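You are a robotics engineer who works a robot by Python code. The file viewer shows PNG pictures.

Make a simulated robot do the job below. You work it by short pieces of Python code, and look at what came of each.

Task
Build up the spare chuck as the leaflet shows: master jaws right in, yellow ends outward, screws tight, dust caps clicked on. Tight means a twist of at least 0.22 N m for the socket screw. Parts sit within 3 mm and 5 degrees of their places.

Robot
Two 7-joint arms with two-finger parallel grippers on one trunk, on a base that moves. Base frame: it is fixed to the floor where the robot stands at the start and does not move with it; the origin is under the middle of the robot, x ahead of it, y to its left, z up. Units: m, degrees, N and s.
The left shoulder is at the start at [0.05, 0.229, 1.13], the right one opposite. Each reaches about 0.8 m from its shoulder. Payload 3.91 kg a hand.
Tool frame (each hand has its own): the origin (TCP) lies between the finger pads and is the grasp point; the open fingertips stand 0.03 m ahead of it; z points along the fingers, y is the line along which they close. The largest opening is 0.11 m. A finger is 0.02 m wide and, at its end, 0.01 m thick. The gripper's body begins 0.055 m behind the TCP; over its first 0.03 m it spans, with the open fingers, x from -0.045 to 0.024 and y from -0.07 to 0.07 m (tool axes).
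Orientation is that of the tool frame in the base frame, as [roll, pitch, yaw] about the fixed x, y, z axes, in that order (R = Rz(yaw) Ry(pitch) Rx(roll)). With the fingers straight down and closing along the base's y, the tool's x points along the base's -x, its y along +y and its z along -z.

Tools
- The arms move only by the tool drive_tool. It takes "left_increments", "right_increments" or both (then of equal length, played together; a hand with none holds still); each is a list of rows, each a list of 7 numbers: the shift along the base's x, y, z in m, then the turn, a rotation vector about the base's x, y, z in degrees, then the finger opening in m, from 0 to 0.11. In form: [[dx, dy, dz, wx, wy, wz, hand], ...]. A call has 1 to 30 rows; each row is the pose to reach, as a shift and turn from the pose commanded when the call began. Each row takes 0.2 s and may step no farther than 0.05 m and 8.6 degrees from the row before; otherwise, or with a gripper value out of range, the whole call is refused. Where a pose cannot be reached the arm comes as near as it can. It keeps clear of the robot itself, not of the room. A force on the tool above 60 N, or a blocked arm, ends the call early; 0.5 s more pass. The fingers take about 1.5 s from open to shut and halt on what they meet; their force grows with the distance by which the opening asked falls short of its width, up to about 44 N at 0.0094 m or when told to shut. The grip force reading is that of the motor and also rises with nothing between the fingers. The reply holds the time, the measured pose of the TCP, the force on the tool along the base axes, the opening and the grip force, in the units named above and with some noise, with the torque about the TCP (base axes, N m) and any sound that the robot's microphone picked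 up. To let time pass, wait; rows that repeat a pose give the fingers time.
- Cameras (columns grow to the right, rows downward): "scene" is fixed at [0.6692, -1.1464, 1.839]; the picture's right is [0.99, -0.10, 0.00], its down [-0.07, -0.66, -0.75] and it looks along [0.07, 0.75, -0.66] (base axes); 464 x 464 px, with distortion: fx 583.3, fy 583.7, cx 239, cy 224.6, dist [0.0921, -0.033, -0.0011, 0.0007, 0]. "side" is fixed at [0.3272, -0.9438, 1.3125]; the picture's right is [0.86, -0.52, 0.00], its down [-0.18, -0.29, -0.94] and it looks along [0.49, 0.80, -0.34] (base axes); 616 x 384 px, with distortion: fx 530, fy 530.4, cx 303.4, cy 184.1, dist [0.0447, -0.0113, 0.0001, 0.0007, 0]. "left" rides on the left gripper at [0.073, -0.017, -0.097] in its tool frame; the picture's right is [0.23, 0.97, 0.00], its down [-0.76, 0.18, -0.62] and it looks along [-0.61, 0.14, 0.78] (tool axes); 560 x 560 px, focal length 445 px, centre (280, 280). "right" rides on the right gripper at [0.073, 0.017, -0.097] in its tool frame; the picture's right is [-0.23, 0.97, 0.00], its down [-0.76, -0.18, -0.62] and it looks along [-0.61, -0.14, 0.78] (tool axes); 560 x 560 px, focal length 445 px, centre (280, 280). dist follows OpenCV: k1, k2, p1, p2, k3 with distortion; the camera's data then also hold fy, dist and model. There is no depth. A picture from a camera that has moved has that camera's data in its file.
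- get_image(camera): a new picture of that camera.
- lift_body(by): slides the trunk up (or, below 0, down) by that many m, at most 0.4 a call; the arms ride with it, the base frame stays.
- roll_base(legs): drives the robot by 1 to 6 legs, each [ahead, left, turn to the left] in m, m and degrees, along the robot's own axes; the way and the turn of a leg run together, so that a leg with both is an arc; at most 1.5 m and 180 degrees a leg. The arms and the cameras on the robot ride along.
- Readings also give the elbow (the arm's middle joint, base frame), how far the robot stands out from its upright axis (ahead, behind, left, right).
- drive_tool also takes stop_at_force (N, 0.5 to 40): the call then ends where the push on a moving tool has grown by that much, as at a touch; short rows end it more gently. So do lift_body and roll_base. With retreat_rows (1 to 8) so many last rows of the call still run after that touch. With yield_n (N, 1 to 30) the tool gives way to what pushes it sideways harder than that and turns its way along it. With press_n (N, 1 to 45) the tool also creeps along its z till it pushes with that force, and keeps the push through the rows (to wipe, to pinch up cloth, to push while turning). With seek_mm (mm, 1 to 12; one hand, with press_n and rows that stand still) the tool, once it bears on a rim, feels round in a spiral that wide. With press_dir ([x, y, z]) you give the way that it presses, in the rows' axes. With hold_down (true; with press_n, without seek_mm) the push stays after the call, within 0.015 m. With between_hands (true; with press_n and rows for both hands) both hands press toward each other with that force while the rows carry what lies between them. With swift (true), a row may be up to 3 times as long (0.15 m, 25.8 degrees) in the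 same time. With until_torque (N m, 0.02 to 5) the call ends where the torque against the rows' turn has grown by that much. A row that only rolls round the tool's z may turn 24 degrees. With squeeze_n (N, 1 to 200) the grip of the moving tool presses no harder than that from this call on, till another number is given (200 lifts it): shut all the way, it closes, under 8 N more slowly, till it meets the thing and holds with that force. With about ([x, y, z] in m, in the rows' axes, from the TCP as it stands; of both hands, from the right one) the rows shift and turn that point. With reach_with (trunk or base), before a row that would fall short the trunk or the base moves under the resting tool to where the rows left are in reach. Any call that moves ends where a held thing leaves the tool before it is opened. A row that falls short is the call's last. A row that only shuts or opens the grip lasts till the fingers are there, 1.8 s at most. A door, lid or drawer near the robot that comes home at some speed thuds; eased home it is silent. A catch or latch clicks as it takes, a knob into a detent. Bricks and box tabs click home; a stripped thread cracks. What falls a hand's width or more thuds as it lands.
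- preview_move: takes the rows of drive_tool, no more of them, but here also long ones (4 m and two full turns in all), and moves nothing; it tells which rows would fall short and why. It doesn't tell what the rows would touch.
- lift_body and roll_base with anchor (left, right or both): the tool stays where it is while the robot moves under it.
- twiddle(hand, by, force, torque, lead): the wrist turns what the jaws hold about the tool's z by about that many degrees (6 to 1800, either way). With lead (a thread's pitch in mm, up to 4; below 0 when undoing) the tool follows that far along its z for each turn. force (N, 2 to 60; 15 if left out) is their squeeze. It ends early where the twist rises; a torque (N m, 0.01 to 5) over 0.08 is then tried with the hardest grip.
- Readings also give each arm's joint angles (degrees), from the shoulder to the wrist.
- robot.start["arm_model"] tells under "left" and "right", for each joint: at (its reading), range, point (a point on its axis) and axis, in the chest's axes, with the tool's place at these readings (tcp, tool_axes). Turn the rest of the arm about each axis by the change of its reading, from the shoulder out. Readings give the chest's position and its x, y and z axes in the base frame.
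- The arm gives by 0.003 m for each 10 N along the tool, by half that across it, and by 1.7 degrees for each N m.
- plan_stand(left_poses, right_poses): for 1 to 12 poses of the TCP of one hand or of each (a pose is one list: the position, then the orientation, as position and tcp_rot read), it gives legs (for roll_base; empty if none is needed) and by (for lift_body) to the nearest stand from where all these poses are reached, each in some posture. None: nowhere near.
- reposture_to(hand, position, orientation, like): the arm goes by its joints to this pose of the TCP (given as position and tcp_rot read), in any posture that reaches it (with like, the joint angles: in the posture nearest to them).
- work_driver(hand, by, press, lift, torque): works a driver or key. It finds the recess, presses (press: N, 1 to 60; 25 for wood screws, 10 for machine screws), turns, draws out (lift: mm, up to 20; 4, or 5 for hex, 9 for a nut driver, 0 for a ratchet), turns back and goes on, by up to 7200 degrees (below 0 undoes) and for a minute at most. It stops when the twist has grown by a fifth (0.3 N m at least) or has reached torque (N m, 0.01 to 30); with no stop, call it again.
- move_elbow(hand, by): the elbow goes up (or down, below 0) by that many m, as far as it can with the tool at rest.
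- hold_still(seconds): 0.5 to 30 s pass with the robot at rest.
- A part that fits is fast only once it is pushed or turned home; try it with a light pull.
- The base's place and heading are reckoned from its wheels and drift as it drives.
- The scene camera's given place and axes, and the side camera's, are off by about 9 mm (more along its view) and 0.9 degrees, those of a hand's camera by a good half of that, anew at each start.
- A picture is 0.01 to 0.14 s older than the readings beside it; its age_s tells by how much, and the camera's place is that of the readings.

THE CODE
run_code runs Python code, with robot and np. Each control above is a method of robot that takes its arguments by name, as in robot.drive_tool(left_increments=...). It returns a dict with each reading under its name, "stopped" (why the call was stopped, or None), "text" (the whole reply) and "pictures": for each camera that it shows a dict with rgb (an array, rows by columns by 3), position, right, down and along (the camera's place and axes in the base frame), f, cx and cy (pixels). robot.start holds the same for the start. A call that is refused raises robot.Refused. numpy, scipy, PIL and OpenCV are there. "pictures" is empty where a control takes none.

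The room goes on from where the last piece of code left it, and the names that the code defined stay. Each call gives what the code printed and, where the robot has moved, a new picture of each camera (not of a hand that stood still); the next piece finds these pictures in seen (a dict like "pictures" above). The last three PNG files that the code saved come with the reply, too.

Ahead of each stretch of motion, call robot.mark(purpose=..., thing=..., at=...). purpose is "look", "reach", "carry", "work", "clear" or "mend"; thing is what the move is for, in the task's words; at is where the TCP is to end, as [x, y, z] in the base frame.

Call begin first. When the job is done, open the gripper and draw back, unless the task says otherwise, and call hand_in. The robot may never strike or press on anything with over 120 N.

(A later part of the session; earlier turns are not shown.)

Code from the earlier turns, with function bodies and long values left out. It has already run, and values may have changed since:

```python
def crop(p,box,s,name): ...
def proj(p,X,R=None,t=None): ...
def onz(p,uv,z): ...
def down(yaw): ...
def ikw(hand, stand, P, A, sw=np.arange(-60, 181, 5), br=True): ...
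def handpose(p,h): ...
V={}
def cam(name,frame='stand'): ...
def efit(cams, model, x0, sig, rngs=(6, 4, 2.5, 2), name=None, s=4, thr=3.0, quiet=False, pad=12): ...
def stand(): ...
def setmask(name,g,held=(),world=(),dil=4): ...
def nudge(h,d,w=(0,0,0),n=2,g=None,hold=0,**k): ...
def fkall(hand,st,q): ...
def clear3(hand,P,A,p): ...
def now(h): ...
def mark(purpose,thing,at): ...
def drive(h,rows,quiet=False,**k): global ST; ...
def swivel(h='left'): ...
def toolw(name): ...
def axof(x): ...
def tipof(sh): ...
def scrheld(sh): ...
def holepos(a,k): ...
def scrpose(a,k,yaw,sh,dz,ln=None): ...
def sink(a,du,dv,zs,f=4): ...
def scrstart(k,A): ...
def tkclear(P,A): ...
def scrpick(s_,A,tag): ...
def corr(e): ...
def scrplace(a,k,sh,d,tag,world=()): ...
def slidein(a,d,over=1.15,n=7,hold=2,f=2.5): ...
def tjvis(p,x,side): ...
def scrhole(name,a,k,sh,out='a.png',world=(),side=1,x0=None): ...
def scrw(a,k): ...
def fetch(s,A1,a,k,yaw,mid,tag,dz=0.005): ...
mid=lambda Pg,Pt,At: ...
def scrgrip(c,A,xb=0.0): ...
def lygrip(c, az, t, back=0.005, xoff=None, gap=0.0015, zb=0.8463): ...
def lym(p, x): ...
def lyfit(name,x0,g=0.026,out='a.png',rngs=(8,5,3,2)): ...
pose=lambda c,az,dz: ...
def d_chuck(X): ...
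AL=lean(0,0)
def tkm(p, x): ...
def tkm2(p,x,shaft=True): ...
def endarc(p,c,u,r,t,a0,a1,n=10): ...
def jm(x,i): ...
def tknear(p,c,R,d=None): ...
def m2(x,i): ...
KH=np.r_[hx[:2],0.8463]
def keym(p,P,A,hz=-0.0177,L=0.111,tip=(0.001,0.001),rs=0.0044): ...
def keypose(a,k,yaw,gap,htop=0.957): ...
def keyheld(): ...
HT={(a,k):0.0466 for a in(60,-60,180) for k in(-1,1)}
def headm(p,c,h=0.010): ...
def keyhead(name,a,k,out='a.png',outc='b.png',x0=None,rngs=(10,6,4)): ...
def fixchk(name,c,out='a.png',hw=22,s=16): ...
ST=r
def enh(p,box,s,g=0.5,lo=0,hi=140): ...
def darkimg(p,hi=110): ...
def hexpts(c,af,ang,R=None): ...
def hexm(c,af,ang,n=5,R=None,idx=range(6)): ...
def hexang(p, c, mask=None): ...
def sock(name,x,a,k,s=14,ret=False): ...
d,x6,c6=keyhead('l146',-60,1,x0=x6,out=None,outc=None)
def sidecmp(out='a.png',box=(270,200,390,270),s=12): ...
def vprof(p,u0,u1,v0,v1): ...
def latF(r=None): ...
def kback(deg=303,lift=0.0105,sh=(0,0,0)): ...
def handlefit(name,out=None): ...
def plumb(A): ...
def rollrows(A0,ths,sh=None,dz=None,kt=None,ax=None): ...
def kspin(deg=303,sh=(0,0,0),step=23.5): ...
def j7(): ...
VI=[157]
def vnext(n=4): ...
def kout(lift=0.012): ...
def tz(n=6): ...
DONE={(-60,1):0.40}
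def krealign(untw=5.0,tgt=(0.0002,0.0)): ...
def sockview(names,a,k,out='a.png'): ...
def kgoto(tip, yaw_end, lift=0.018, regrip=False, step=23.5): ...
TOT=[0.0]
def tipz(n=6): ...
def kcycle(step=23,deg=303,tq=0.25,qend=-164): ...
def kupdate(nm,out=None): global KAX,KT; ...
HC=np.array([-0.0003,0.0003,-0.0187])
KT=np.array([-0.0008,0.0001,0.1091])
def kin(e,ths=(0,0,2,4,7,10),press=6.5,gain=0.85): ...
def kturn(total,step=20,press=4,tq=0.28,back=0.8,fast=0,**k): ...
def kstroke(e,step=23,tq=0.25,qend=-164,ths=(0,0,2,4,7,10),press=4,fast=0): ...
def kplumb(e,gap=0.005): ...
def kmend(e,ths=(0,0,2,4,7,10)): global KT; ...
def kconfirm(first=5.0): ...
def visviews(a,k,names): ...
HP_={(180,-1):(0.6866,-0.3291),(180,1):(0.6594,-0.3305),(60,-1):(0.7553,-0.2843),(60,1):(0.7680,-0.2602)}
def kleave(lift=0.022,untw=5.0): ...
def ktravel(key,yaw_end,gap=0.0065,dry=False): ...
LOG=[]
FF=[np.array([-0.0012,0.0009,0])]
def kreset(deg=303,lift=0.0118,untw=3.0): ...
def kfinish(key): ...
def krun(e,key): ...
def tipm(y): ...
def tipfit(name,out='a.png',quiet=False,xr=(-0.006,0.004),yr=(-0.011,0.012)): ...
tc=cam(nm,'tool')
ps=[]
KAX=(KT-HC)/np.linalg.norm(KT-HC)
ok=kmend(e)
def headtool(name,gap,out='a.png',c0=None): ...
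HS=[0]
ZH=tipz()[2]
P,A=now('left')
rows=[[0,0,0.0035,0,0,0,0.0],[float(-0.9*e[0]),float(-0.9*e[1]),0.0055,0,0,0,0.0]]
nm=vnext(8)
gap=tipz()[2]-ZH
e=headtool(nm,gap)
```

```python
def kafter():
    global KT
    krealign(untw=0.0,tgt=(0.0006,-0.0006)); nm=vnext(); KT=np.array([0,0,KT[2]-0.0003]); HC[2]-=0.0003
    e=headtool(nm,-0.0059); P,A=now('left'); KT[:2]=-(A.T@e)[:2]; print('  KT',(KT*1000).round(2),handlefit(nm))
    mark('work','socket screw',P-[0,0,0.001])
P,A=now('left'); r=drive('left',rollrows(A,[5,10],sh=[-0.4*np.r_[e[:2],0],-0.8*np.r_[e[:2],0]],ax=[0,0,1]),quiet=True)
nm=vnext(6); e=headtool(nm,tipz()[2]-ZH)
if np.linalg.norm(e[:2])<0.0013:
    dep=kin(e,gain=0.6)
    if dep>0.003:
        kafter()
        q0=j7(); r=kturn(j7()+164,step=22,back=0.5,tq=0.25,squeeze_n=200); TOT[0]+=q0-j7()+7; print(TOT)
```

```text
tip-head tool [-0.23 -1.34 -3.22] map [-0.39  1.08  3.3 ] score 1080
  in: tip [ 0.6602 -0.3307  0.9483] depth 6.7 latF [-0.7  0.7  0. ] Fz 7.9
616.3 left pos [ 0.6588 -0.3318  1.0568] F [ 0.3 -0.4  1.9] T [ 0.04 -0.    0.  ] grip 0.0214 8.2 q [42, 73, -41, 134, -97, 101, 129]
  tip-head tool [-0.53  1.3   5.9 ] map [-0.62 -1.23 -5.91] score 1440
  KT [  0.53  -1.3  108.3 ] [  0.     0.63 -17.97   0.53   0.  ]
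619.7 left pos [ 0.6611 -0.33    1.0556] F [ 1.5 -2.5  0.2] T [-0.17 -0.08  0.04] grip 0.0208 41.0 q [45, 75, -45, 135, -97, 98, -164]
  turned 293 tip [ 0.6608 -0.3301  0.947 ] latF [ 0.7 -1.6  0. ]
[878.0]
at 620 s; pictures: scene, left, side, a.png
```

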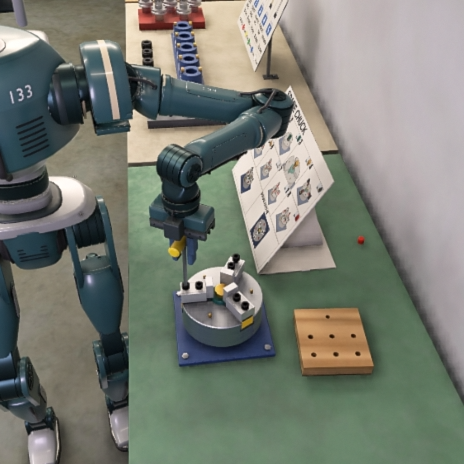

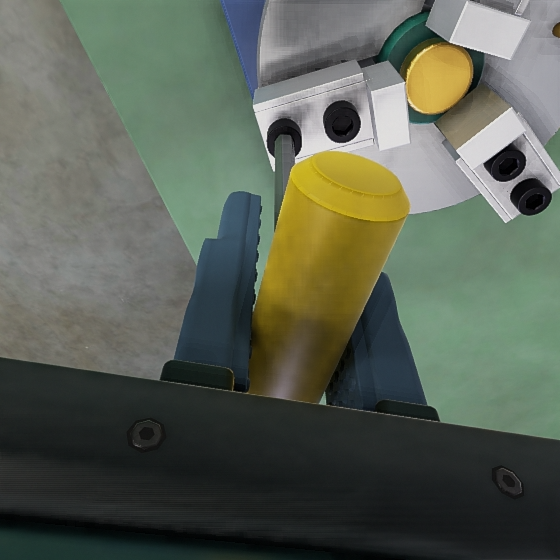

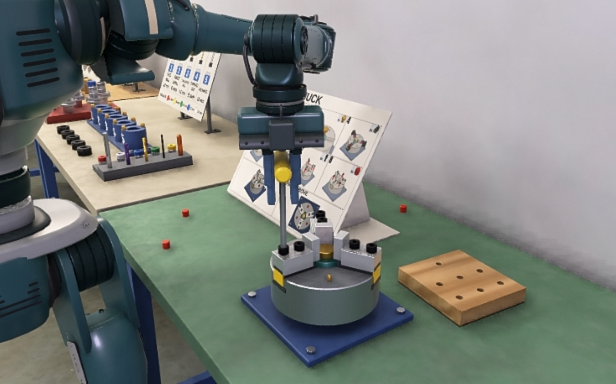

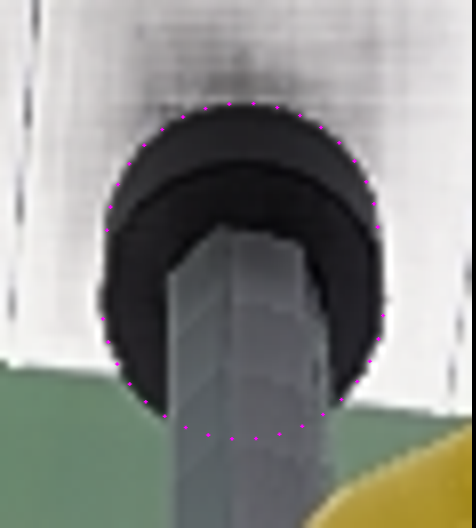

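```python
def ramp(deg,vmax=22.0):
    n=int(np.ceil(abs(deg)/vmax))+2; v=np.ones(n); v[0]=v[-1]=0.33; v[1]=v[-2]=0.7; return np.cumsum(v)/v.sum()
def kreset(deg=303,lift=0.012,untw=3.0):
    z0=tipz()[2]; k0=KT.copy(); P,A=now('left'); F=latF()
    r=drive('left',rollrows(A,[untw]*3,dz=[lift*0.25,lift*0.62,lift],sh=[F*0.0005]*3),quiet=True)
    nm=vnext(); kupdate(nm); k1=KT.copy(); deg-=untw
    P,A=now('left'); f=ramp(deg,23.0); r=drive('left',rollrows(A,list(deg*f),sh=[FF[0]*t for t in f]),quiet=True)
    gap=tipz()[2]-z0-0.0059; nm=vnext(); kupdate(nm,'b.png'); print('  gap %.1f'%(gap*1000)); e=headtool(nm,gap); LOG.append((k0,k1,KT.copy(),F,e))
    if 0.002<np.linalg.norm(e[:2])<0.004 and np.linalg.norm(KT-k1)<0.001 and HS[0]>1000:
        nudge('left',-0.7*np.r_[e[:2],0],n=1,quiet=True); gap=tipz()[2]-z0-0.0059; nm=vnext(); e=headtool(nm,gap)
    return e
def kstroke(e,step=23,tq=0.25,qend=-164,ths=(0,0,2,4,7,10),press=4,fast=0):
    if np.linalg.norm(e[:2])>0.002 or np.linalg.norm(KT[:2])>0.0042 or HS[0]<1000: print('CHECK'); return False
    q0=j7(); dep=kin(e,ths,gain=0.75)
    if ST['stopped']: print('STOPPED in kin'); return False
    if dep<0.002: print('NOT IN'); return False
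    r=kturn(j7()-qend,step=step,back=0.5,tq=tq,press=press,fast=fast); TOT[0]+=q0-3-j7(); print('TOT %.0f'%TOT[0])
    return not r['stopped']
def kfinish(key):
    e=kreset(); fast=max(0,1370-TOT[0]-10)
    kstroke(e,step=7.5,fast=fast,tq=0.26,press=5)
    if ST['stopped'] and 'torque' in ST['stopped'] and TOT[0]>1300:
        DONE[key]=kconfirm(5.5); HT[key]=0.041; return True,e
    return False,e
e=kreset(); ok=kstroke(e)
if ok: ok,e=kfinish((180,1))
print(ok,DONE)
q=sidecmp('c.png',box=(270,228,330,268),s=14)
```

```text
KT [ -0.96  -0.92 108.3 ]
  KT [ -0.96  -0.92 108.3 ]
  gap 5.5
  tip-head tool [-0.82  0.49 -5.48] map [-0.74 -0.55  5.49] score 1440
  in: tip [ 0.6599 -0.3308  0.9488] depth 4.1 latF [-0.2  0.6  0. ] Fz 1.3
629.3 left pos [ 0.6598 -0.3292  1.054 ] F [1.8 0.4 3.5] T [ 0.18 -0.07 -0.03] grip 0.0208 41.0 q [45, 75, -44, 135, -97, 99, -164]
  turned 293 tip [ 0.6594 -0.3292  0.9456] latF [0.6 1.6 0. ]
TOT 1178
  KT [ -1.83   1.44 108.3 ]
  KT [ -1.99  11.64 108.3 ]
  gap 4.4
  tip-head tool [ 0.11 10.85 -4.45] map [  1.28 -10.76   4.48] score 1620
CHECK
False {(-60, 1): 0.4, (-60, -1): 0.33, (180, -1): 0.4}
at 634 s; pictures: scene, left, side, b.png, a.png, c.png
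```

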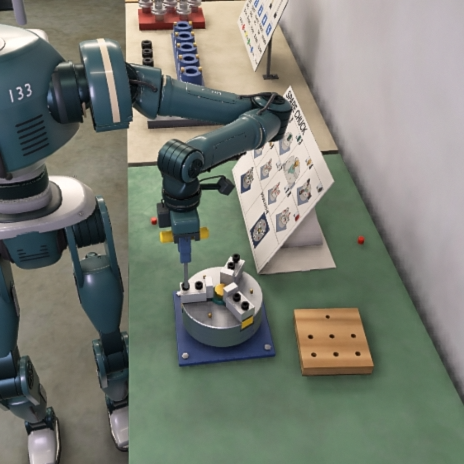

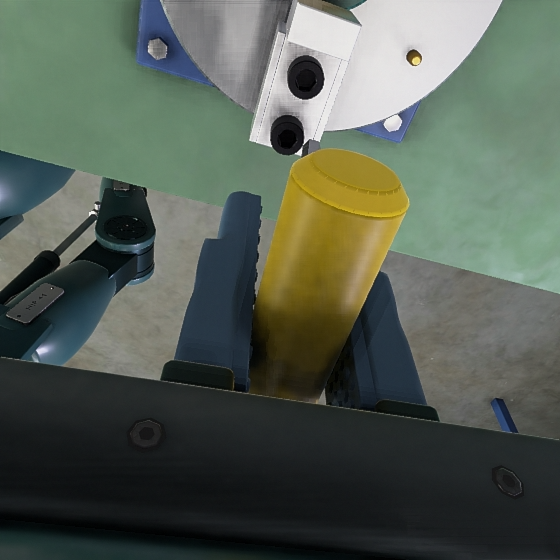

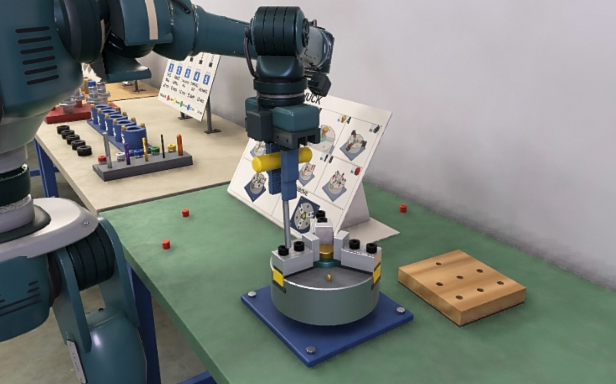

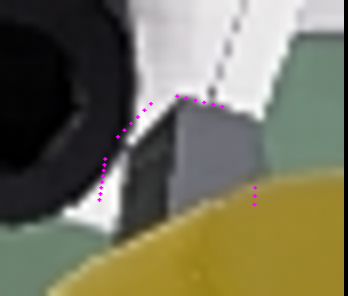

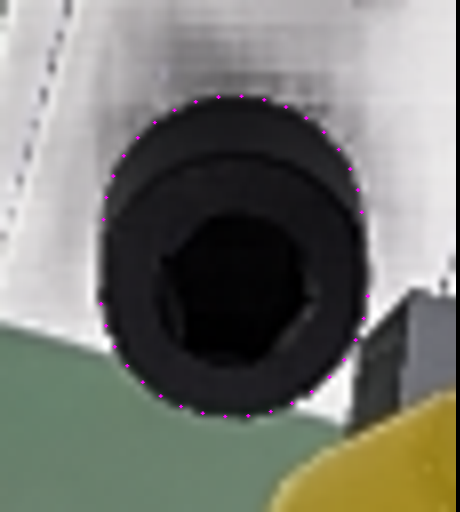

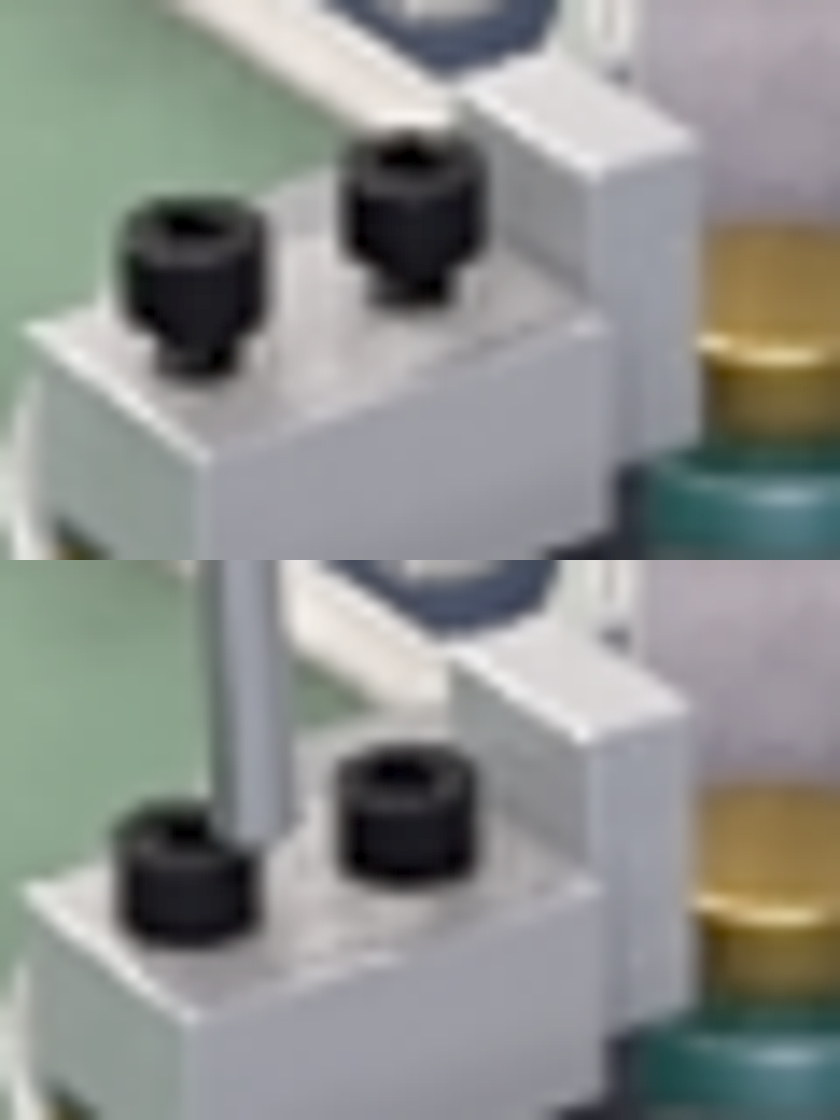

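```python
def kupdate(nm,out=None):
    global KT,KAX
    y=tipfit(nm,out,quiet=True,yr=(-0.0135,0.0145)); KT=np.r_[y[:2],KT[2]]; KAX=(KT-HC)/np.linalg.norm(KT-HC); print('  KT',(KT*1000).round(2))
nm=vnext(8); kupdate(nm,'b.png')
crop(V[nm],(280,120,330,170),16,'c.png')
```

```text
KT [ -1.95  11.75 108.3 ]
at 634 s; pictures: b.png, c.png
```

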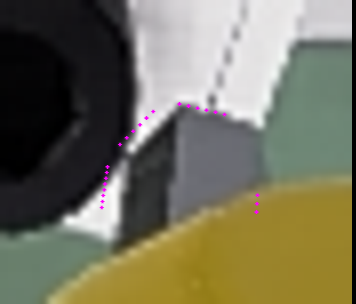

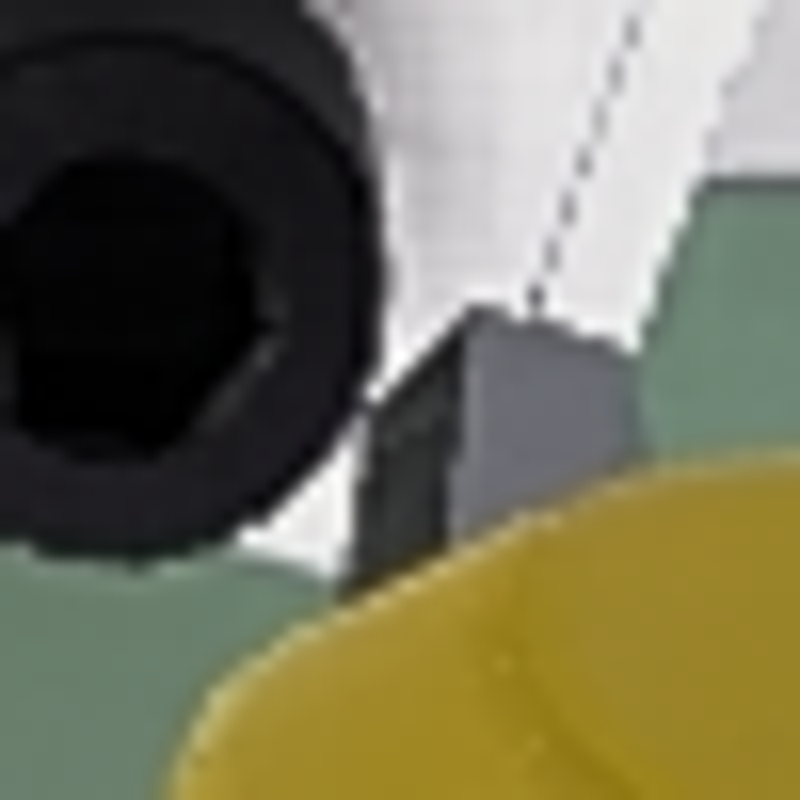

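```python
def tipcorners(nm,cs):
    tc=cam(nm,'tool'); ps=[]
    for uv,az in zip(cs,(-30,30,-90)):
        X=onz(tc,uv,KT[2]); ps.append(X[:2]-0.0079/np.sqrt(3)*np.array([np.cos(np.radians(az)),np.sin(np.radians(az))]))
    print(np.array(ps)*1000); return np.mean(ps,0)
def headtool(name,gap,out='a.png',c0=None):
    setmask(name,0.021,keyheld(),dil=2); p=cam(name); P,A=handpose(V[name],'left'); T=P+A@KT; T0=P+A@[0,0,KT[2]]
    g=p['rgb'].astype(float).mean(2); best=None; lo=np.minimum(T,T0)-0.007; hi=np.maximum(T,T0)+0.0071
    for dx in np.arange(lo[0],hi[0],0.001):
        for dy in np.arange(lo[1],hi[1],0.001):
            c=np.r_[dx,dy,T[2]-gap]; uv=proj(p,np.vstack(headm(p,c))); cen=uv.mean(0); n_=(uv-cen)/np.linalg.norm(uv-cen,axis=1)[:,None]
            a=(uv-2*n_).astype(int); b=(uv+2*n_).astype(int); ok=~p['mask'][a[:,1],a[:,0]]&~p['mask'][b[:,1],b[:,0]]
            sc=np.minimum(g[b[:,1],b[:,0]]-g[a[:,1],a[:,0]],60)[ok].sum()
            if best is None or sc>best[0]: best=(sc,c)
    c=efit([p],lambda y,i:headm(p,y),best[1],[.002,.002,0],rngs=(4,3,2),name=out,s=8,quiet=True)
    e=T-c; print('  tip-head tool',(A.T@e*1000).round(2),'map',(e*1000).round(2),'score',int(best[0])); HS[0]=best[0]; return e
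KT[:2]=tipcorners(nm,[(309.5,138.9),(320.0,142.0),(302.6,145.3)]); KT[2]=0.1283*np.cos(np.radians(5.6))+HC[2]; KT[:2]=tipcorners(nm,[(309.5,138.9),(320.0,142.0),(302.6,145.3)])
KAX=(KT-HC)/np.linalg.norm(KT-HC); print(KT,HC)
e=headtool(nm,0.005,None); ZH=tipz()[2]-0.005
e=kplumb(e,0.005)
```

```text
[[-1.9075 12.6931]
 [-2.1994 13.3164]
 [-1.6777 12.6469]]
[[-1.6491 12.586 ]
 [-1.9401 13.1911]
 [-1.4064 12.5479]]
[-0.0017  0.0128  0.1076] [-0.001   0.0003 -0.0201]
  tip-head tool [ 0.41 11.97 -4.96] map [  1.7  -11.84   5.  ] score 1620
  tip-head tool [-1.39  0.7  -6.25] map [-1.28 -1.44  6.15] score 1106
at 635 s; pictures: scene, left, side, a.png
```

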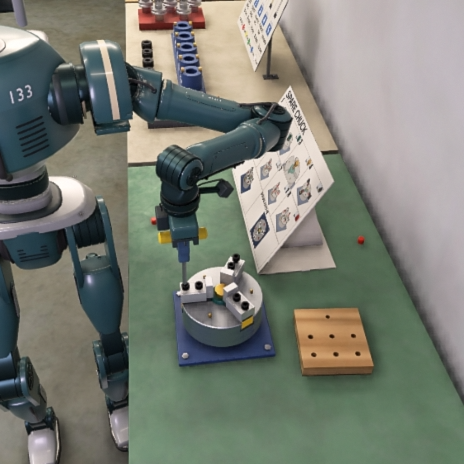

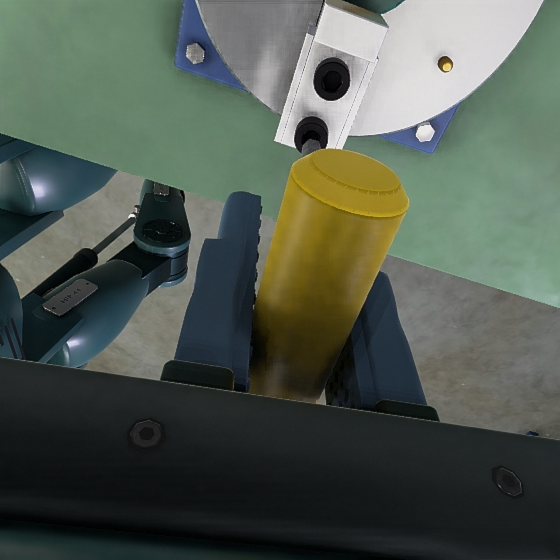

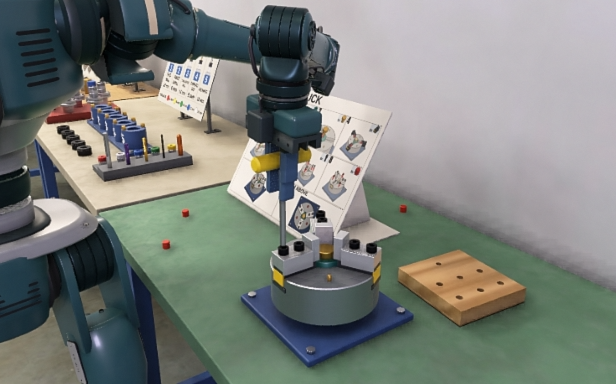

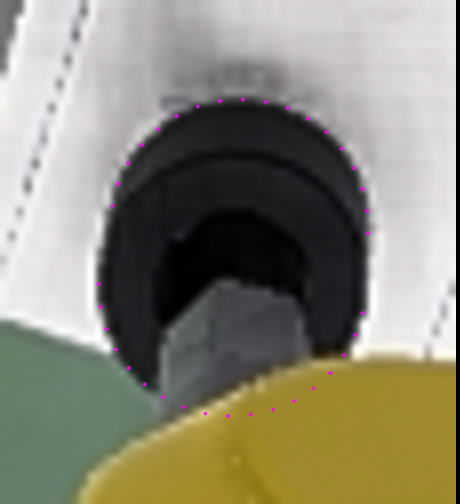

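```python
dep=kin(e,gain=0.72)
if dep>0.003 and not ST['stopped']:
    KT[2]=0.1283+HC[2]; 
    kafter()
    q0=j7(); r=kturn(j7()+164,step=7.5,back=0.5,tq=0.26,press=5,fast=max(0,1370-TOT[0]-10),squeeze_n=200); TOT[0]+=q0-j7()+7; print(TOT)
    if ST['stopped'] and 'torque' in ST['stopped']: DONE[(180,1)]=kconfirm(5.5); HT[(180,1)]=0.041
print(DONE)
q=sidecmp('c.png',box=(270,228,330,268),s=14)
```

```text
in: tip [ 0.6596 -0.33    0.9474] depth 4.4 latF [0.6 0.3 0. ] Fz 5.6
637.9 left pos [ 0.6566 -0.3307  1.0541] F [0.7 1.  1.5] T [0.08 0.06 0.04] grip 0.0215 7.9 q [41, 73, -40, 135, -98, 101, 130]
  tip-head tool [-1.71  0.56  5.9 ] map [-1.73 -0.46 -5.9 ] score 1380
  KT [  1.71  -0.56 107.9 ] [  0.32   0.56 -17.9    0.63   0.  ]
STOP: stopped in row 22 (left hand): the torque grew by the amount asked; the commanded pose is now the measured one
642.7 left pos [ 0.6603 -0.3313  1.053 ] F [ 0.8  0.3 -0.2] T [ 0.03 -0.04  0.  ] grip 0.0206 40.8 q [44, 75, -44, 135, -97, 98, -136]
  turned 266 tip [ 0.6596 -0.3289  0.9454] latF [0.4 0.3 0. ]
[1450.8]
  twist 0.37 at 4.6
[]
{(-60, 1): 0.4, (-60, -1): 0.33, (180, -1): 0.4, (180, 1): 0.37}
at 643 s; pictures: scene, left, side, a.png, c.png
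```

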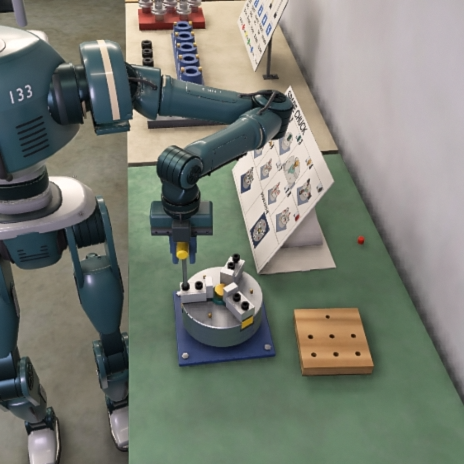

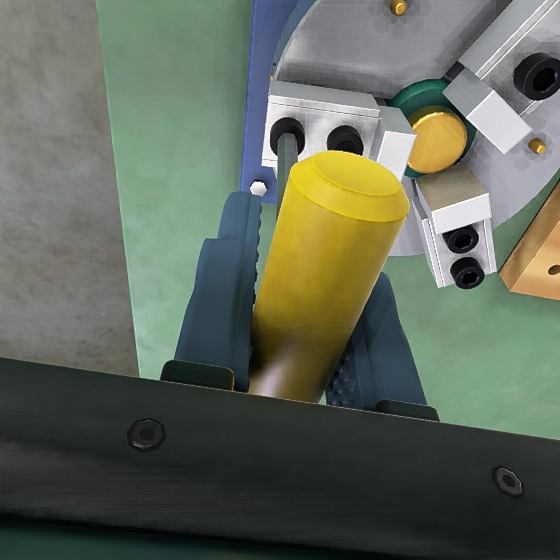

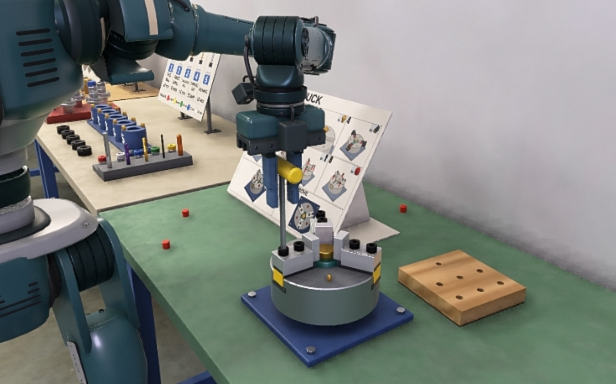

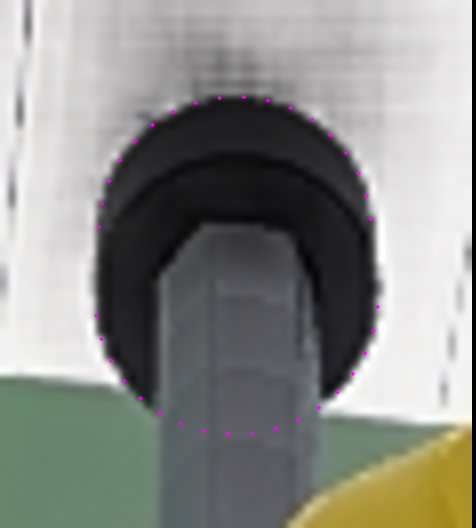

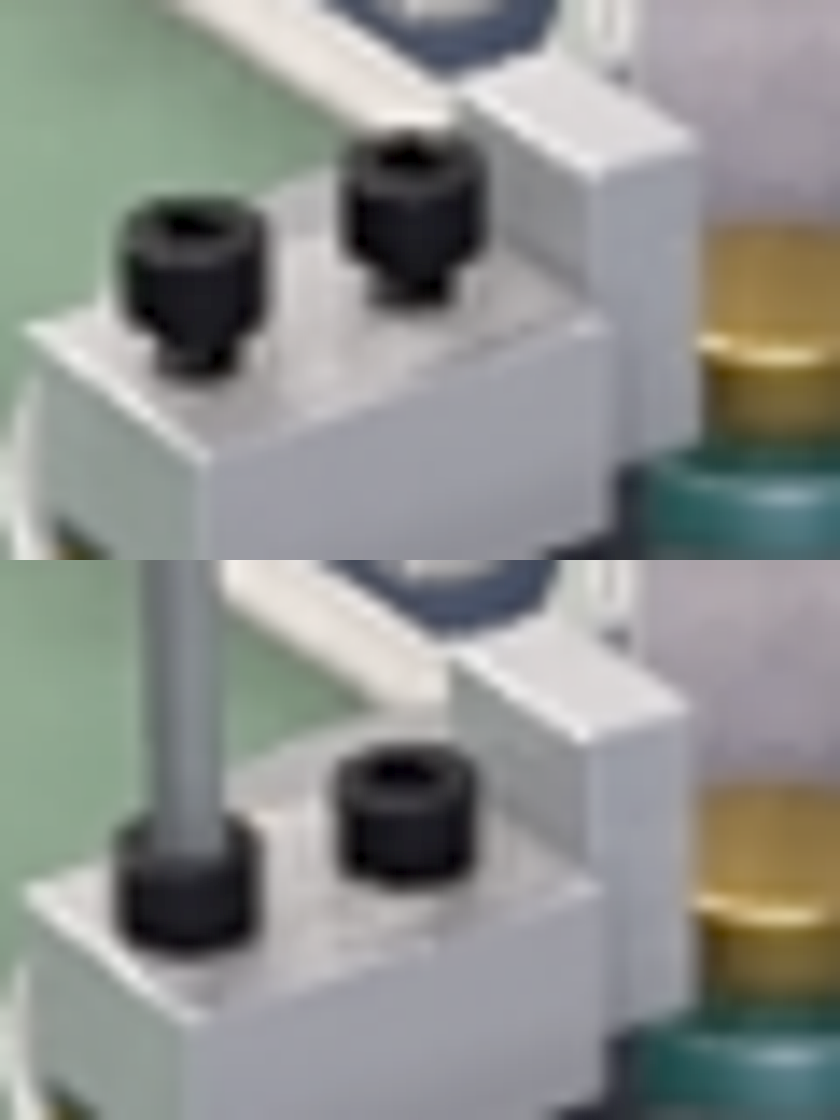

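```python
st=stand(); print(st, swivel(), ST['left_elbow'])
for key in((180,1),(60,-1),(60,1)):
    P=np.r_[HP_[key],1.065]; print(key)
    for s_,q,E,W,S,m in ikw('left',st,P,down(-90),[80,86,92,98,104,110],br=False):
        if q[5]>0: print('     ',s_,q.round(0).astype(int).tolist(),round(m),E.round(3))
print('block'); P=np.r_[KH[:2],0.96]
for s_,q,E,W,S,m in ikw('left',st,P,down(-2.5),[70,80,86,92,98,104,110],br=False):
    if q[5]>0: print('     ',s_,q.round(0).astype(int).tolist(),round(m),E.round(3),clear3('left',*fkall('left',st,q)).round(3))
```

```text
(np.float64(0.3083832494351068), np.float64(-0.08242004824185373), np.float64(-78.2444745863644), np.float64(1.2592999999999999)) 100 [0.8445, -0.0806, 1.2005]
(180, 1)
      80 [128, 76, -132, 135, -87, 80, -136] 9 [ 0.85  -0.103  1.304]
      86 [107, 78, -109, 135, -89, 86, -136] 9 [ 0.853 -0.101  1.276]
      92 [79, 79, -79, 135, -92, 92, -136] 9 [ 0.853 -0.1    1.247]
      98 [55, 77, -53, 135, -94, 97, -136] 9 [ 0.85  -0.101  1.219]
      104 [40, 73, -37, 135, -96, 103, -137] 9 [ 0.845 -0.103  1.191]
      110 [32, 68, -26, 135, -98, 108, -138] 7 [ 0.837 -0.106  1.163]
      80 [-52, 104, 48, 135, -87, 80, -136] 9 [ 0.85  -0.103  1.304]
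(60, -1)
      98 [-48, 79, 51, 131, -94, 97, -160] 12 [0.838 0.003 1.22 ]
      104 [-31, 75, 38, 131, -96, 103, -161] 11 [ 0.834 -0.001  1.192]
      110 [-21, 70, 31, 131, -99, 108, -161] 7 [ 0.828 -0.007  1.165]
      80 [43, 102, -49, 131, -87, 80, -160] 12 [0.838 0.001 1.304]
      86 [69, 99, -72, 131, -89, 86, -160] 12 [0.84  0.003 1.276]
      92 [104, 99, -104, 131, -92, 92, -160] 12 [0.84  0.004 1.248]
      98 [132, 101, -129, 131, -94, 97, -160] 12 [0.838 0.003 1.22 ]
      104 [149, 105, -142, 131, -96, 103, -161] 5 [ 0.834 -0.001  1.192]
(60, 1)
      98 [-62, 74, 65, 132, -94, 97, -165] 4 [0.828 0.032 1.219]
      104 [-46, 71, 53, 132, -96, 103, -165] 7 [0.824 0.028 1.192]
      110 [-35, 68, 45, 132, -99, 108, -166] 6 [0.819 0.022 1.165]
      80 [58, 106, -64, 132, -87, 80, -165] 7 [0.828 0.03  1.304]
      86 [77, 105, -80, 132, -89, 86, -164] 8 [0.83  0.033 1.276]
      92 [99, 105, -98, 132, -92, 92, -164] 8 [0.83  0.034 1.248]
      98 [118, 106, -115, 132, -94, 97, -165] 7 [0.828 0.032 1.219]
      104 [134, 109, -127, 132, -96, 103, -165] 7 [0.824 0.028 1.192]
      110 [145, 112, -135, 132, -99, 108, -166] 6 [0.819 0.022 1.165]
block
      70 [100, 81, -123, 75, -82, 68, -112] 24 [ 0.853 -0.09   1.26 ] [0.109 0.095 0.16 ]
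      80 [61, 82, -77, 75, -90, 74, -111] 41 [ 0.852 -0.08   1.232] [0.097 0.095 0.16 ]
      86 [41, 80, -52, 75, -95, 78, -111] 37 [ 0.85  -0.076  1.215] [0.09  0.095 0.16 ]
      92 [28, 77, -35, 75, -99, 81, -112] 34 [ 0.847 -0.074  1.198] [0.084 0.095 0.16 ]
      98 [21, 74, -23, 75, -104, 85, -113] 30 [ 0.843 -0.073  1.18 ] [0.078 0.095 0.16 ]
      104 [17, 71, -14, 75, -109, 89, -114] 26 [ 0.838 -0.074  1.163] [0.074 0.095 0.16 ]
      110 [15, 67, -8, 75, -113, 92, -115] 23 [ 0.832 -0.077  1.147] [0.07  0.095 0.16 ]
at 643 s; pictures: none, as the robot has not moved
```

```python
mark('reach','socket screw',np.r_[HP_[(60,-1)],1.073])
nm=kleave(lift=0.024,untw=6); print(tipz())
e=ktravel((60,-1),216); print(ST['left_elbow'])
```

```text
KT [  0.08   0.34 107.9 ]
[ 0.6612 -0.3296  0.9713]
  dyaw 304.6 rows 13 tiltcorr [ 0.07 -0.14  0.  ]
647.6 left pos [ 0.7545 -0.2863  1.0692] F [-0.7  0.2 -1.8] T [-0.   -0.01 -0.06] grip 0.0206 41.0 q [40, 102, -46, 131, -86, 80, 147]
  KT [  0.02   0.25 107.9 ]
  gap 4.3
  tip-head tool [-1.85 -0.35 -4.29] map [-1.71 -0.79  4.29] score 1254
[0.8304, 0.0169, 1.3114]
at 648 s; pictures: scene, left, side, b.png, a.png
```

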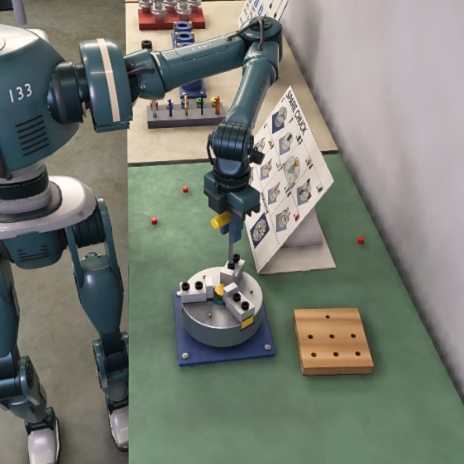

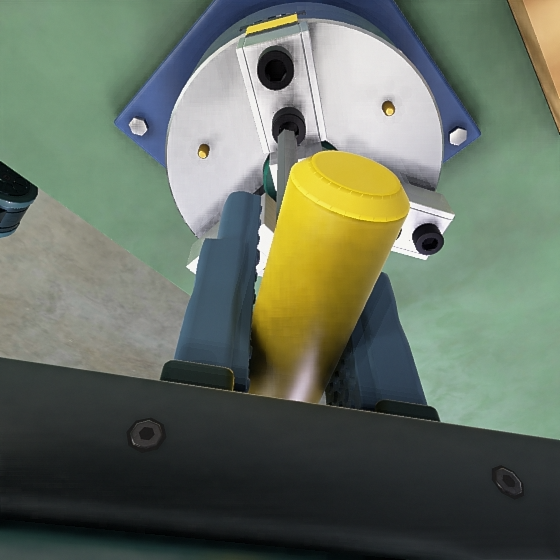

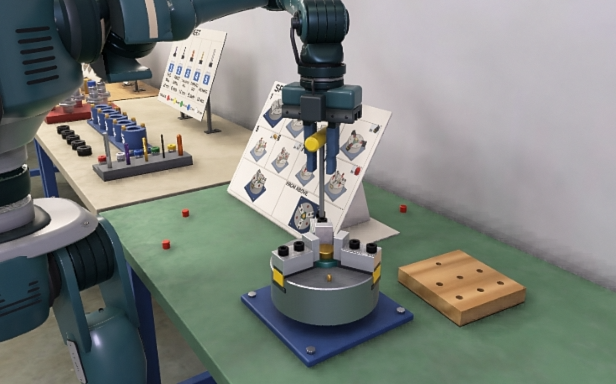

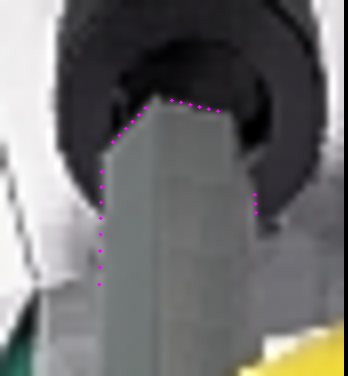

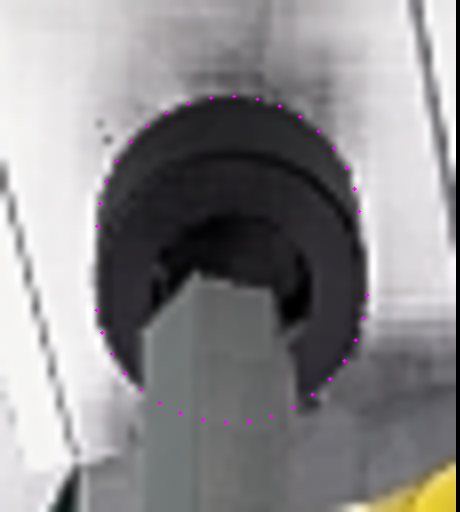

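```python
nm='l%d'%VI[0]; d,xx_,cc_=keyhead(nm,60,-1,x0=x6,out=None,outc='c.png')
SQ=[15]
def kreset(deg=303,lift=0.012,untw=3.0):
    z0=tipz()[2]; k0=KT.copy(); P,A=now('left'); F=latF()
    r=drive('left',rollrows(A,[untw]*3,dz=[lift*0.25,lift*0.62,lift],sh=[F*0.0005]*3),quiet=True)
    nm=vnext(); kupdate(nm); k1=KT.copy(); deg-=untw
    P,A=now('left'); f=ramp(deg,23.0); r=drive('left',rollrows(A,list(deg*f),sh=[FF[0]*t for t in f]),quiet=True,squeeze_n=SQ[0])
    gap=tipz()[2]-z0-0.0059; nm=vnext(); kupdate(nm,'b.png'); print('  gap %.1f'%(gap*1000),'grip',r['left_gripper_force']); e=headtool(nm,gap); LOG.append((k0,k1,KT.copy(),F,e))
    if 0.002<np.linalg.norm(e[:2])<0.004 and np.linalg.norm(KT-k1)<0.001 and HS[0]>1000:
        nudge('left',-0.7*np.r_[e[:2],0],n=1,quiet=True); gap=tipz()[2]-z0-0.0059; nm=vnext(); e=headtool(nm,gap)
    return e
def kin(e,ths=(0,0,2,4,7,10),press=6.5,gain=0.85):
    P,A=now('left'); z0=tipz()[2]; sh=-gain*np.r_[e[:2],0]; dz=-max(0,e[2]-0.004)
    r=drive('left',rollrows(A,[-t for t in ths],sh=[sh]*len(ths),dz=[dz*min(1,(i+1)/2) for i in range(len(ths))],ax=[0,0,1]),press_n=press,press_dir=[0,0,-1],until_torque=0.25,quiet=True,squeeze_n=200)
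    T=tipz(); dep=z0-T[2]-e[2]; print('  in: tip',T.round(4),'depth %.1f'%(dep*1000),'latF',latF().round(1),'Fz',r['left_wrist_force'][2]); return dep
e=(e+d)/2
mark('work','socket screw',now('left')[0]-[0,0,0.016])
ok=kstroke(e,ths=(0,0,3,6,9,12,15,18)); TOT[0]-=5
if ok: e=kreset()
```

```text
efit [0.73475, -0.32838, 0.9104, 2.95643, -0.04913, -0.05068] sd [6e-05, 7e-05, 0.00033, 0.08309, 0.0691, 0.0596] n 116 med 0.14 in1 0.99
efit [0.75647, -0.28663, 0.957] sd [0.0001, 0.00011, 0.0] n 23 med 0.07 in1 1.00
head r,v [47.06 -0.37 46.6 ] | tip-head map [-1.55 -0.59  5.09] tool [-1.61 -0.41 -5.09] key lean [ 0.46 -0.08]
  in: tip [ 0.7563 -0.2854  0.9512] depth 6.2 latF [-0.6  0.3  0. ] Fz 4.1
653.0 left pos [ 0.7564 -0.2854  1.0583] F [1.3 1.2 2.7] T [ 0.15 -0.12  0.05] grip 0.0206 41.0 q [35, 102, -44, 130, -88, 77, -164]
  turned 292 tip [ 0.7564 -0.2858  0.9502] latF [1.1 1.3 0. ]
TOT 308
  KT [ -0.79   0.69 107.9 ]
  KT [ -0.84   0.68 107.9 ]
  gap 5.3 grip 15.1
  tip-head tool [-0.96  0.11 -5.25] map [-0.78 -0.48  5.26] score 1372
at 658 s; pictures: scene, left, side, c.png, b.png, a.png
```

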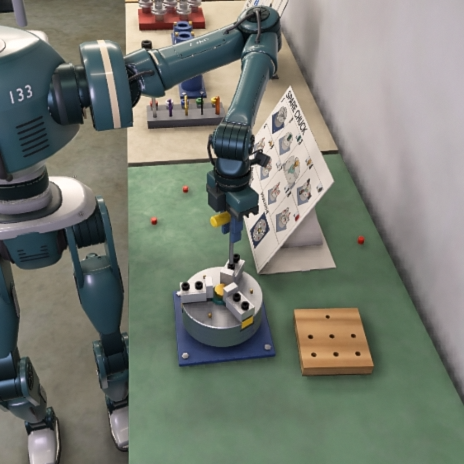

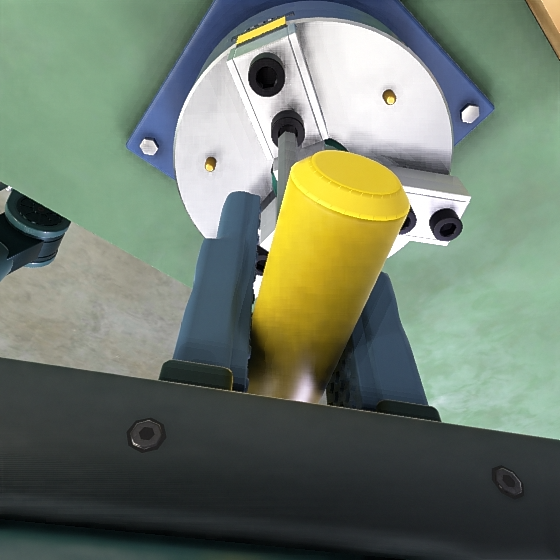

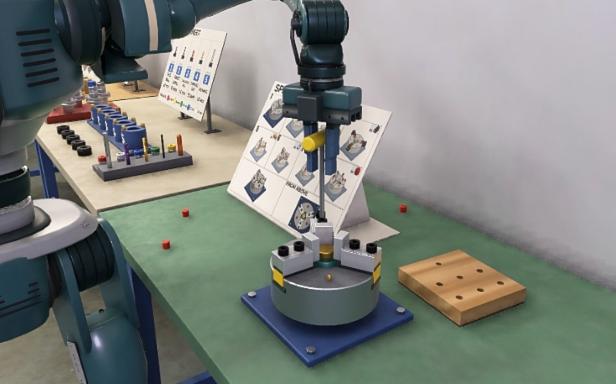

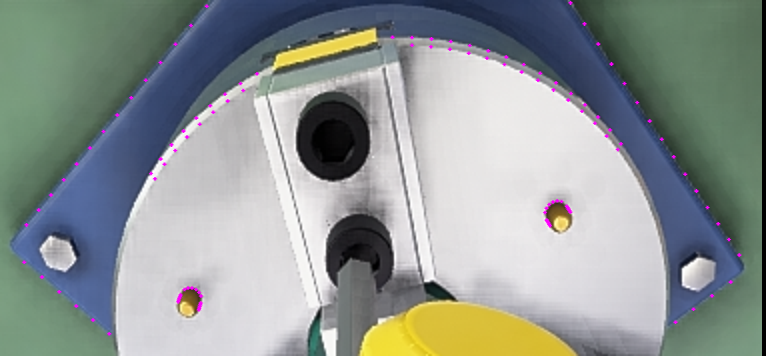

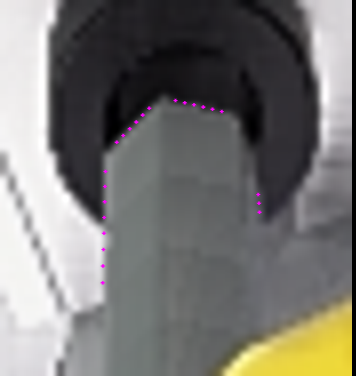

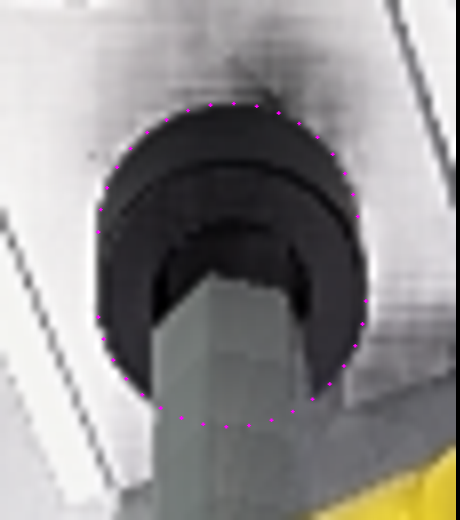

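```python
ok=kstroke(e)
while ok and TOT[0]<1080:
    e=kreset(); ok=kstroke(e)
if ok: ok,e=kfinish((60,-1))
print(ok,DONE,ST['left_elbow'])
q=sidecmp('c.png',box=(295,203,355,243),s=14)
```

```text
in: tip [ 0.7558 -0.2847  0.9496] depth 6.5 latF [ 0.1 -0.1  0. ] Fz 1.2
662.6 left pos [ 0.7555 -0.2842  1.0572] F [0.8 1.  3.6] T [ 0.13 -0.12  0.02] grip 0.0206 41.8 q [30, 105, -40, 131, -87, 74, -163]
  turned 292 tip [ 0.7571 -0.2864  0.9496] latF [1.1 1.1 0. ]
TOT 601
  KT [ -1.67   0.99 107.9 ]
  KT [ -1.61   5.22 107.9 ]
  gap 3.5 grip 15.5
  tip-head tool [ 0.32  4.12 -3.45] map [ 2.27 -3.4   3.5 ] score 1500
CHECK
False {(-60, 1): 0.4, (-60, -1): 0.33, (180, -1): 0.4, (180, 1): 0.37} [0.8207, 0.0123, 1.3497]
at 667 s; pictures: scene, side, b.png, a.png, c.png
```

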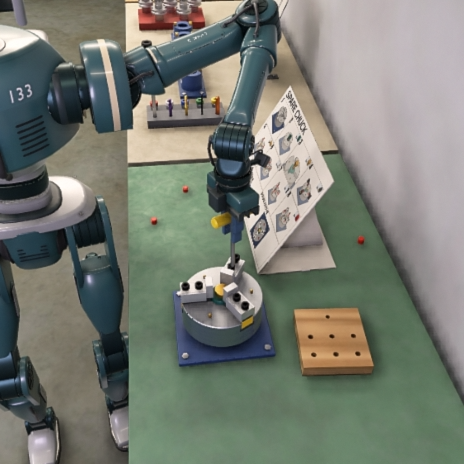

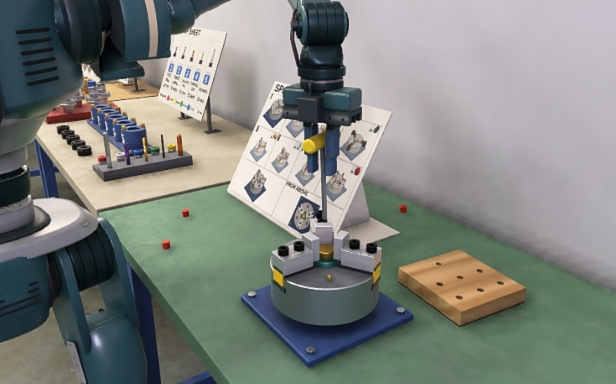

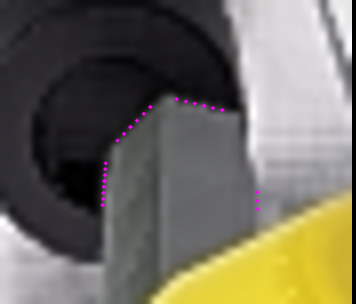

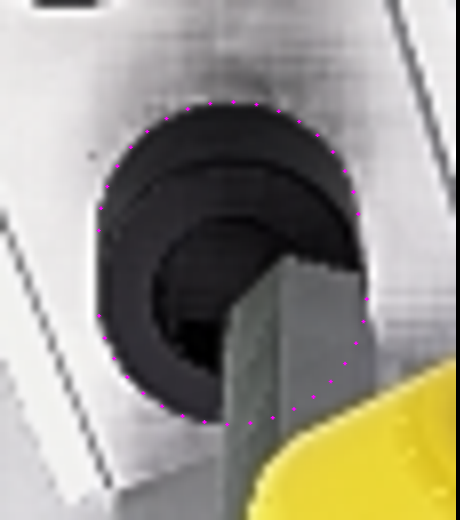

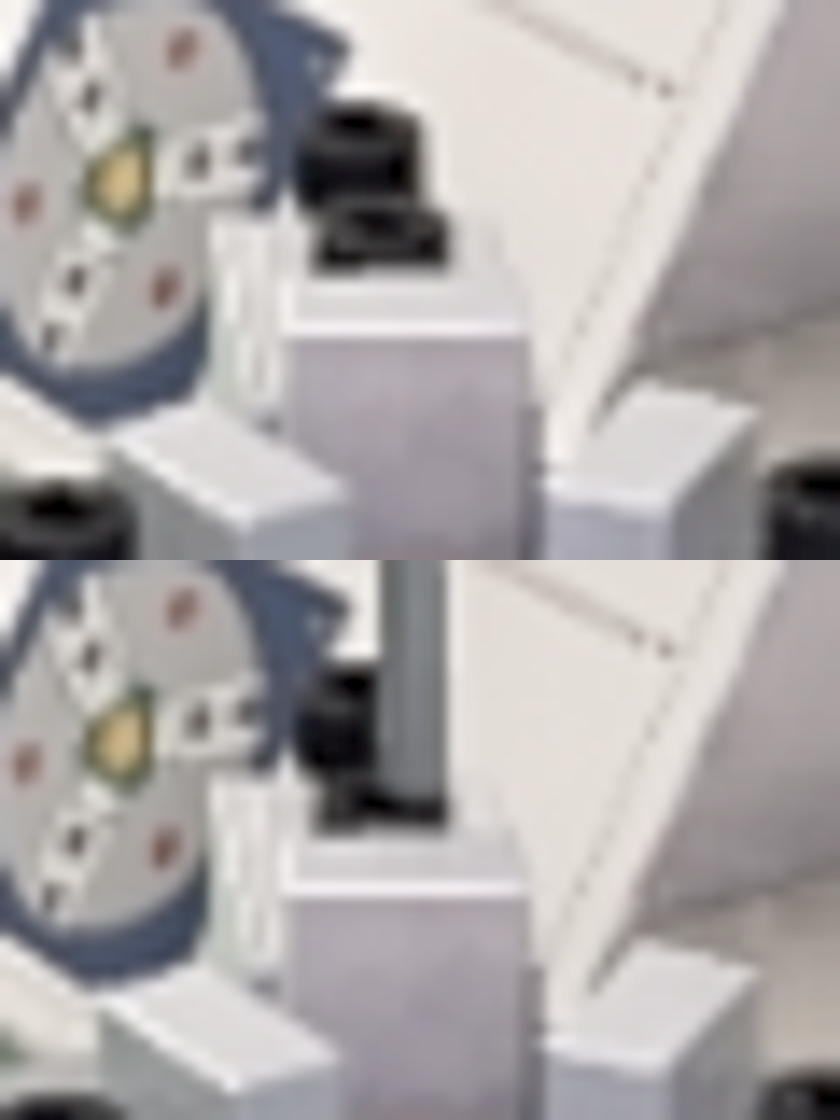

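```python
SQ[0]=200
def kmend2(e,final=False):
    global KT
    e=kplumb(e)
    if HS[0]<950 or np.linalg.norm(e[:2])>0.004: print('CHECK'); return False,e
    if np.linalg.norm(e[:2])>0.002:
        zh=tipz()[2]-e[2]; nudge('left',-0.7*np.r_[e[:2],0],n=1,quiet=True); e=headtool(vnext(),tipz()[2]-zh)
    dep=kin(e,gain=0.72)
    if dep<0.003 or ST['stopped']: print('NOT IN'); return False,e
    KT[2]=0.1283+HC[2]; kafter(); q0=j7()
    if final: r=kturn(j7()+164,step=7.5,back=0.5,tq=0.26,press=5,fast=max(0,1370-TOT[0]-10),squeeze_n=200)
    else: r=kturn(j7()+164,step=22,back=0.5,tq=0.25,squeeze_n=200)
    TOT[0]+=q0-j7()+7; print('TOT',TOT[0]); return not r['stopped'],e
ok,e=kmend2(e)
if ok:
    e=kreset(); ok=kstroke(e)
print(ok,DONE,ST['left_elbow'])
```

```text
tip-head tool [-0.74 -0.34 -6.06] map [-0.75 -0.26  6.07] score 1320
  in: tip [ 0.7573 -0.284   0.9516] depth 4.0 latF [-0.3  1.5  0. ] Fz 3.8
670.9 left pos [ 0.7547 -0.2855  1.0589] F [0.5 1.  2.7] T [ 0.06 -0.06  0.03] grip 0.0212 7.8 q [22, 107, -34, 131, -85, 71, 129]
  tip-head tool [-0.61  1.09  5.91] map [-0.22 -1.29 -5.9 ] score 1423
  KT [  0.61  -1.09 107.6 ] [ -0.19   0.74 -20.18   0.29   0.  ]
674.4 left pos [ 0.7573 -0.2838  1.0571] F [0.9 1.8 3.8] T [ 0.24 -0.05  0.03] grip 0.0209 40.1 q [26, 105, -37, 130, -86, 73, -164]
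  turned 293 tip [ 0.7553 -0.2845  0.949 ] latF [0.5 2.2 0. ]
TOT 901.3
  KT [ -1.26   0.63 107.6 ]
  KT [ -1.29   0.67 107.6 ]
  gap 4.8 grip 40.6
  tip-head tool [ 0.03 -0.04 -4.78] map [0.05 0.09 4.78] score 1320
  in: tip [ 0.7572 -0.2853  0.9495] depth 5.4 latF [0.4 0.3 0. ] Fz 3.1
683.8 left pos [ 0.7574 -0.2833  1.0546] F [0.5 0.5 2.1] T [ 0.1  -0.04  0.04] grip 0.0209 40.7 q [24, 107, -36, 130, -85, 72, -163]
  turned 290 tip [ 0.757  -0.2854  0.9486] latF [0.4 0.9 0. ]
TOT 1197
True {(-60, 1): 0.4, (-60, -1): 0.33, (180, -1): 0.4, (180, 1): 0.37} [0.8267, 0.0103, 1.3394]
at 684 s; pictures: scene, left, side, b.png, a.png
```

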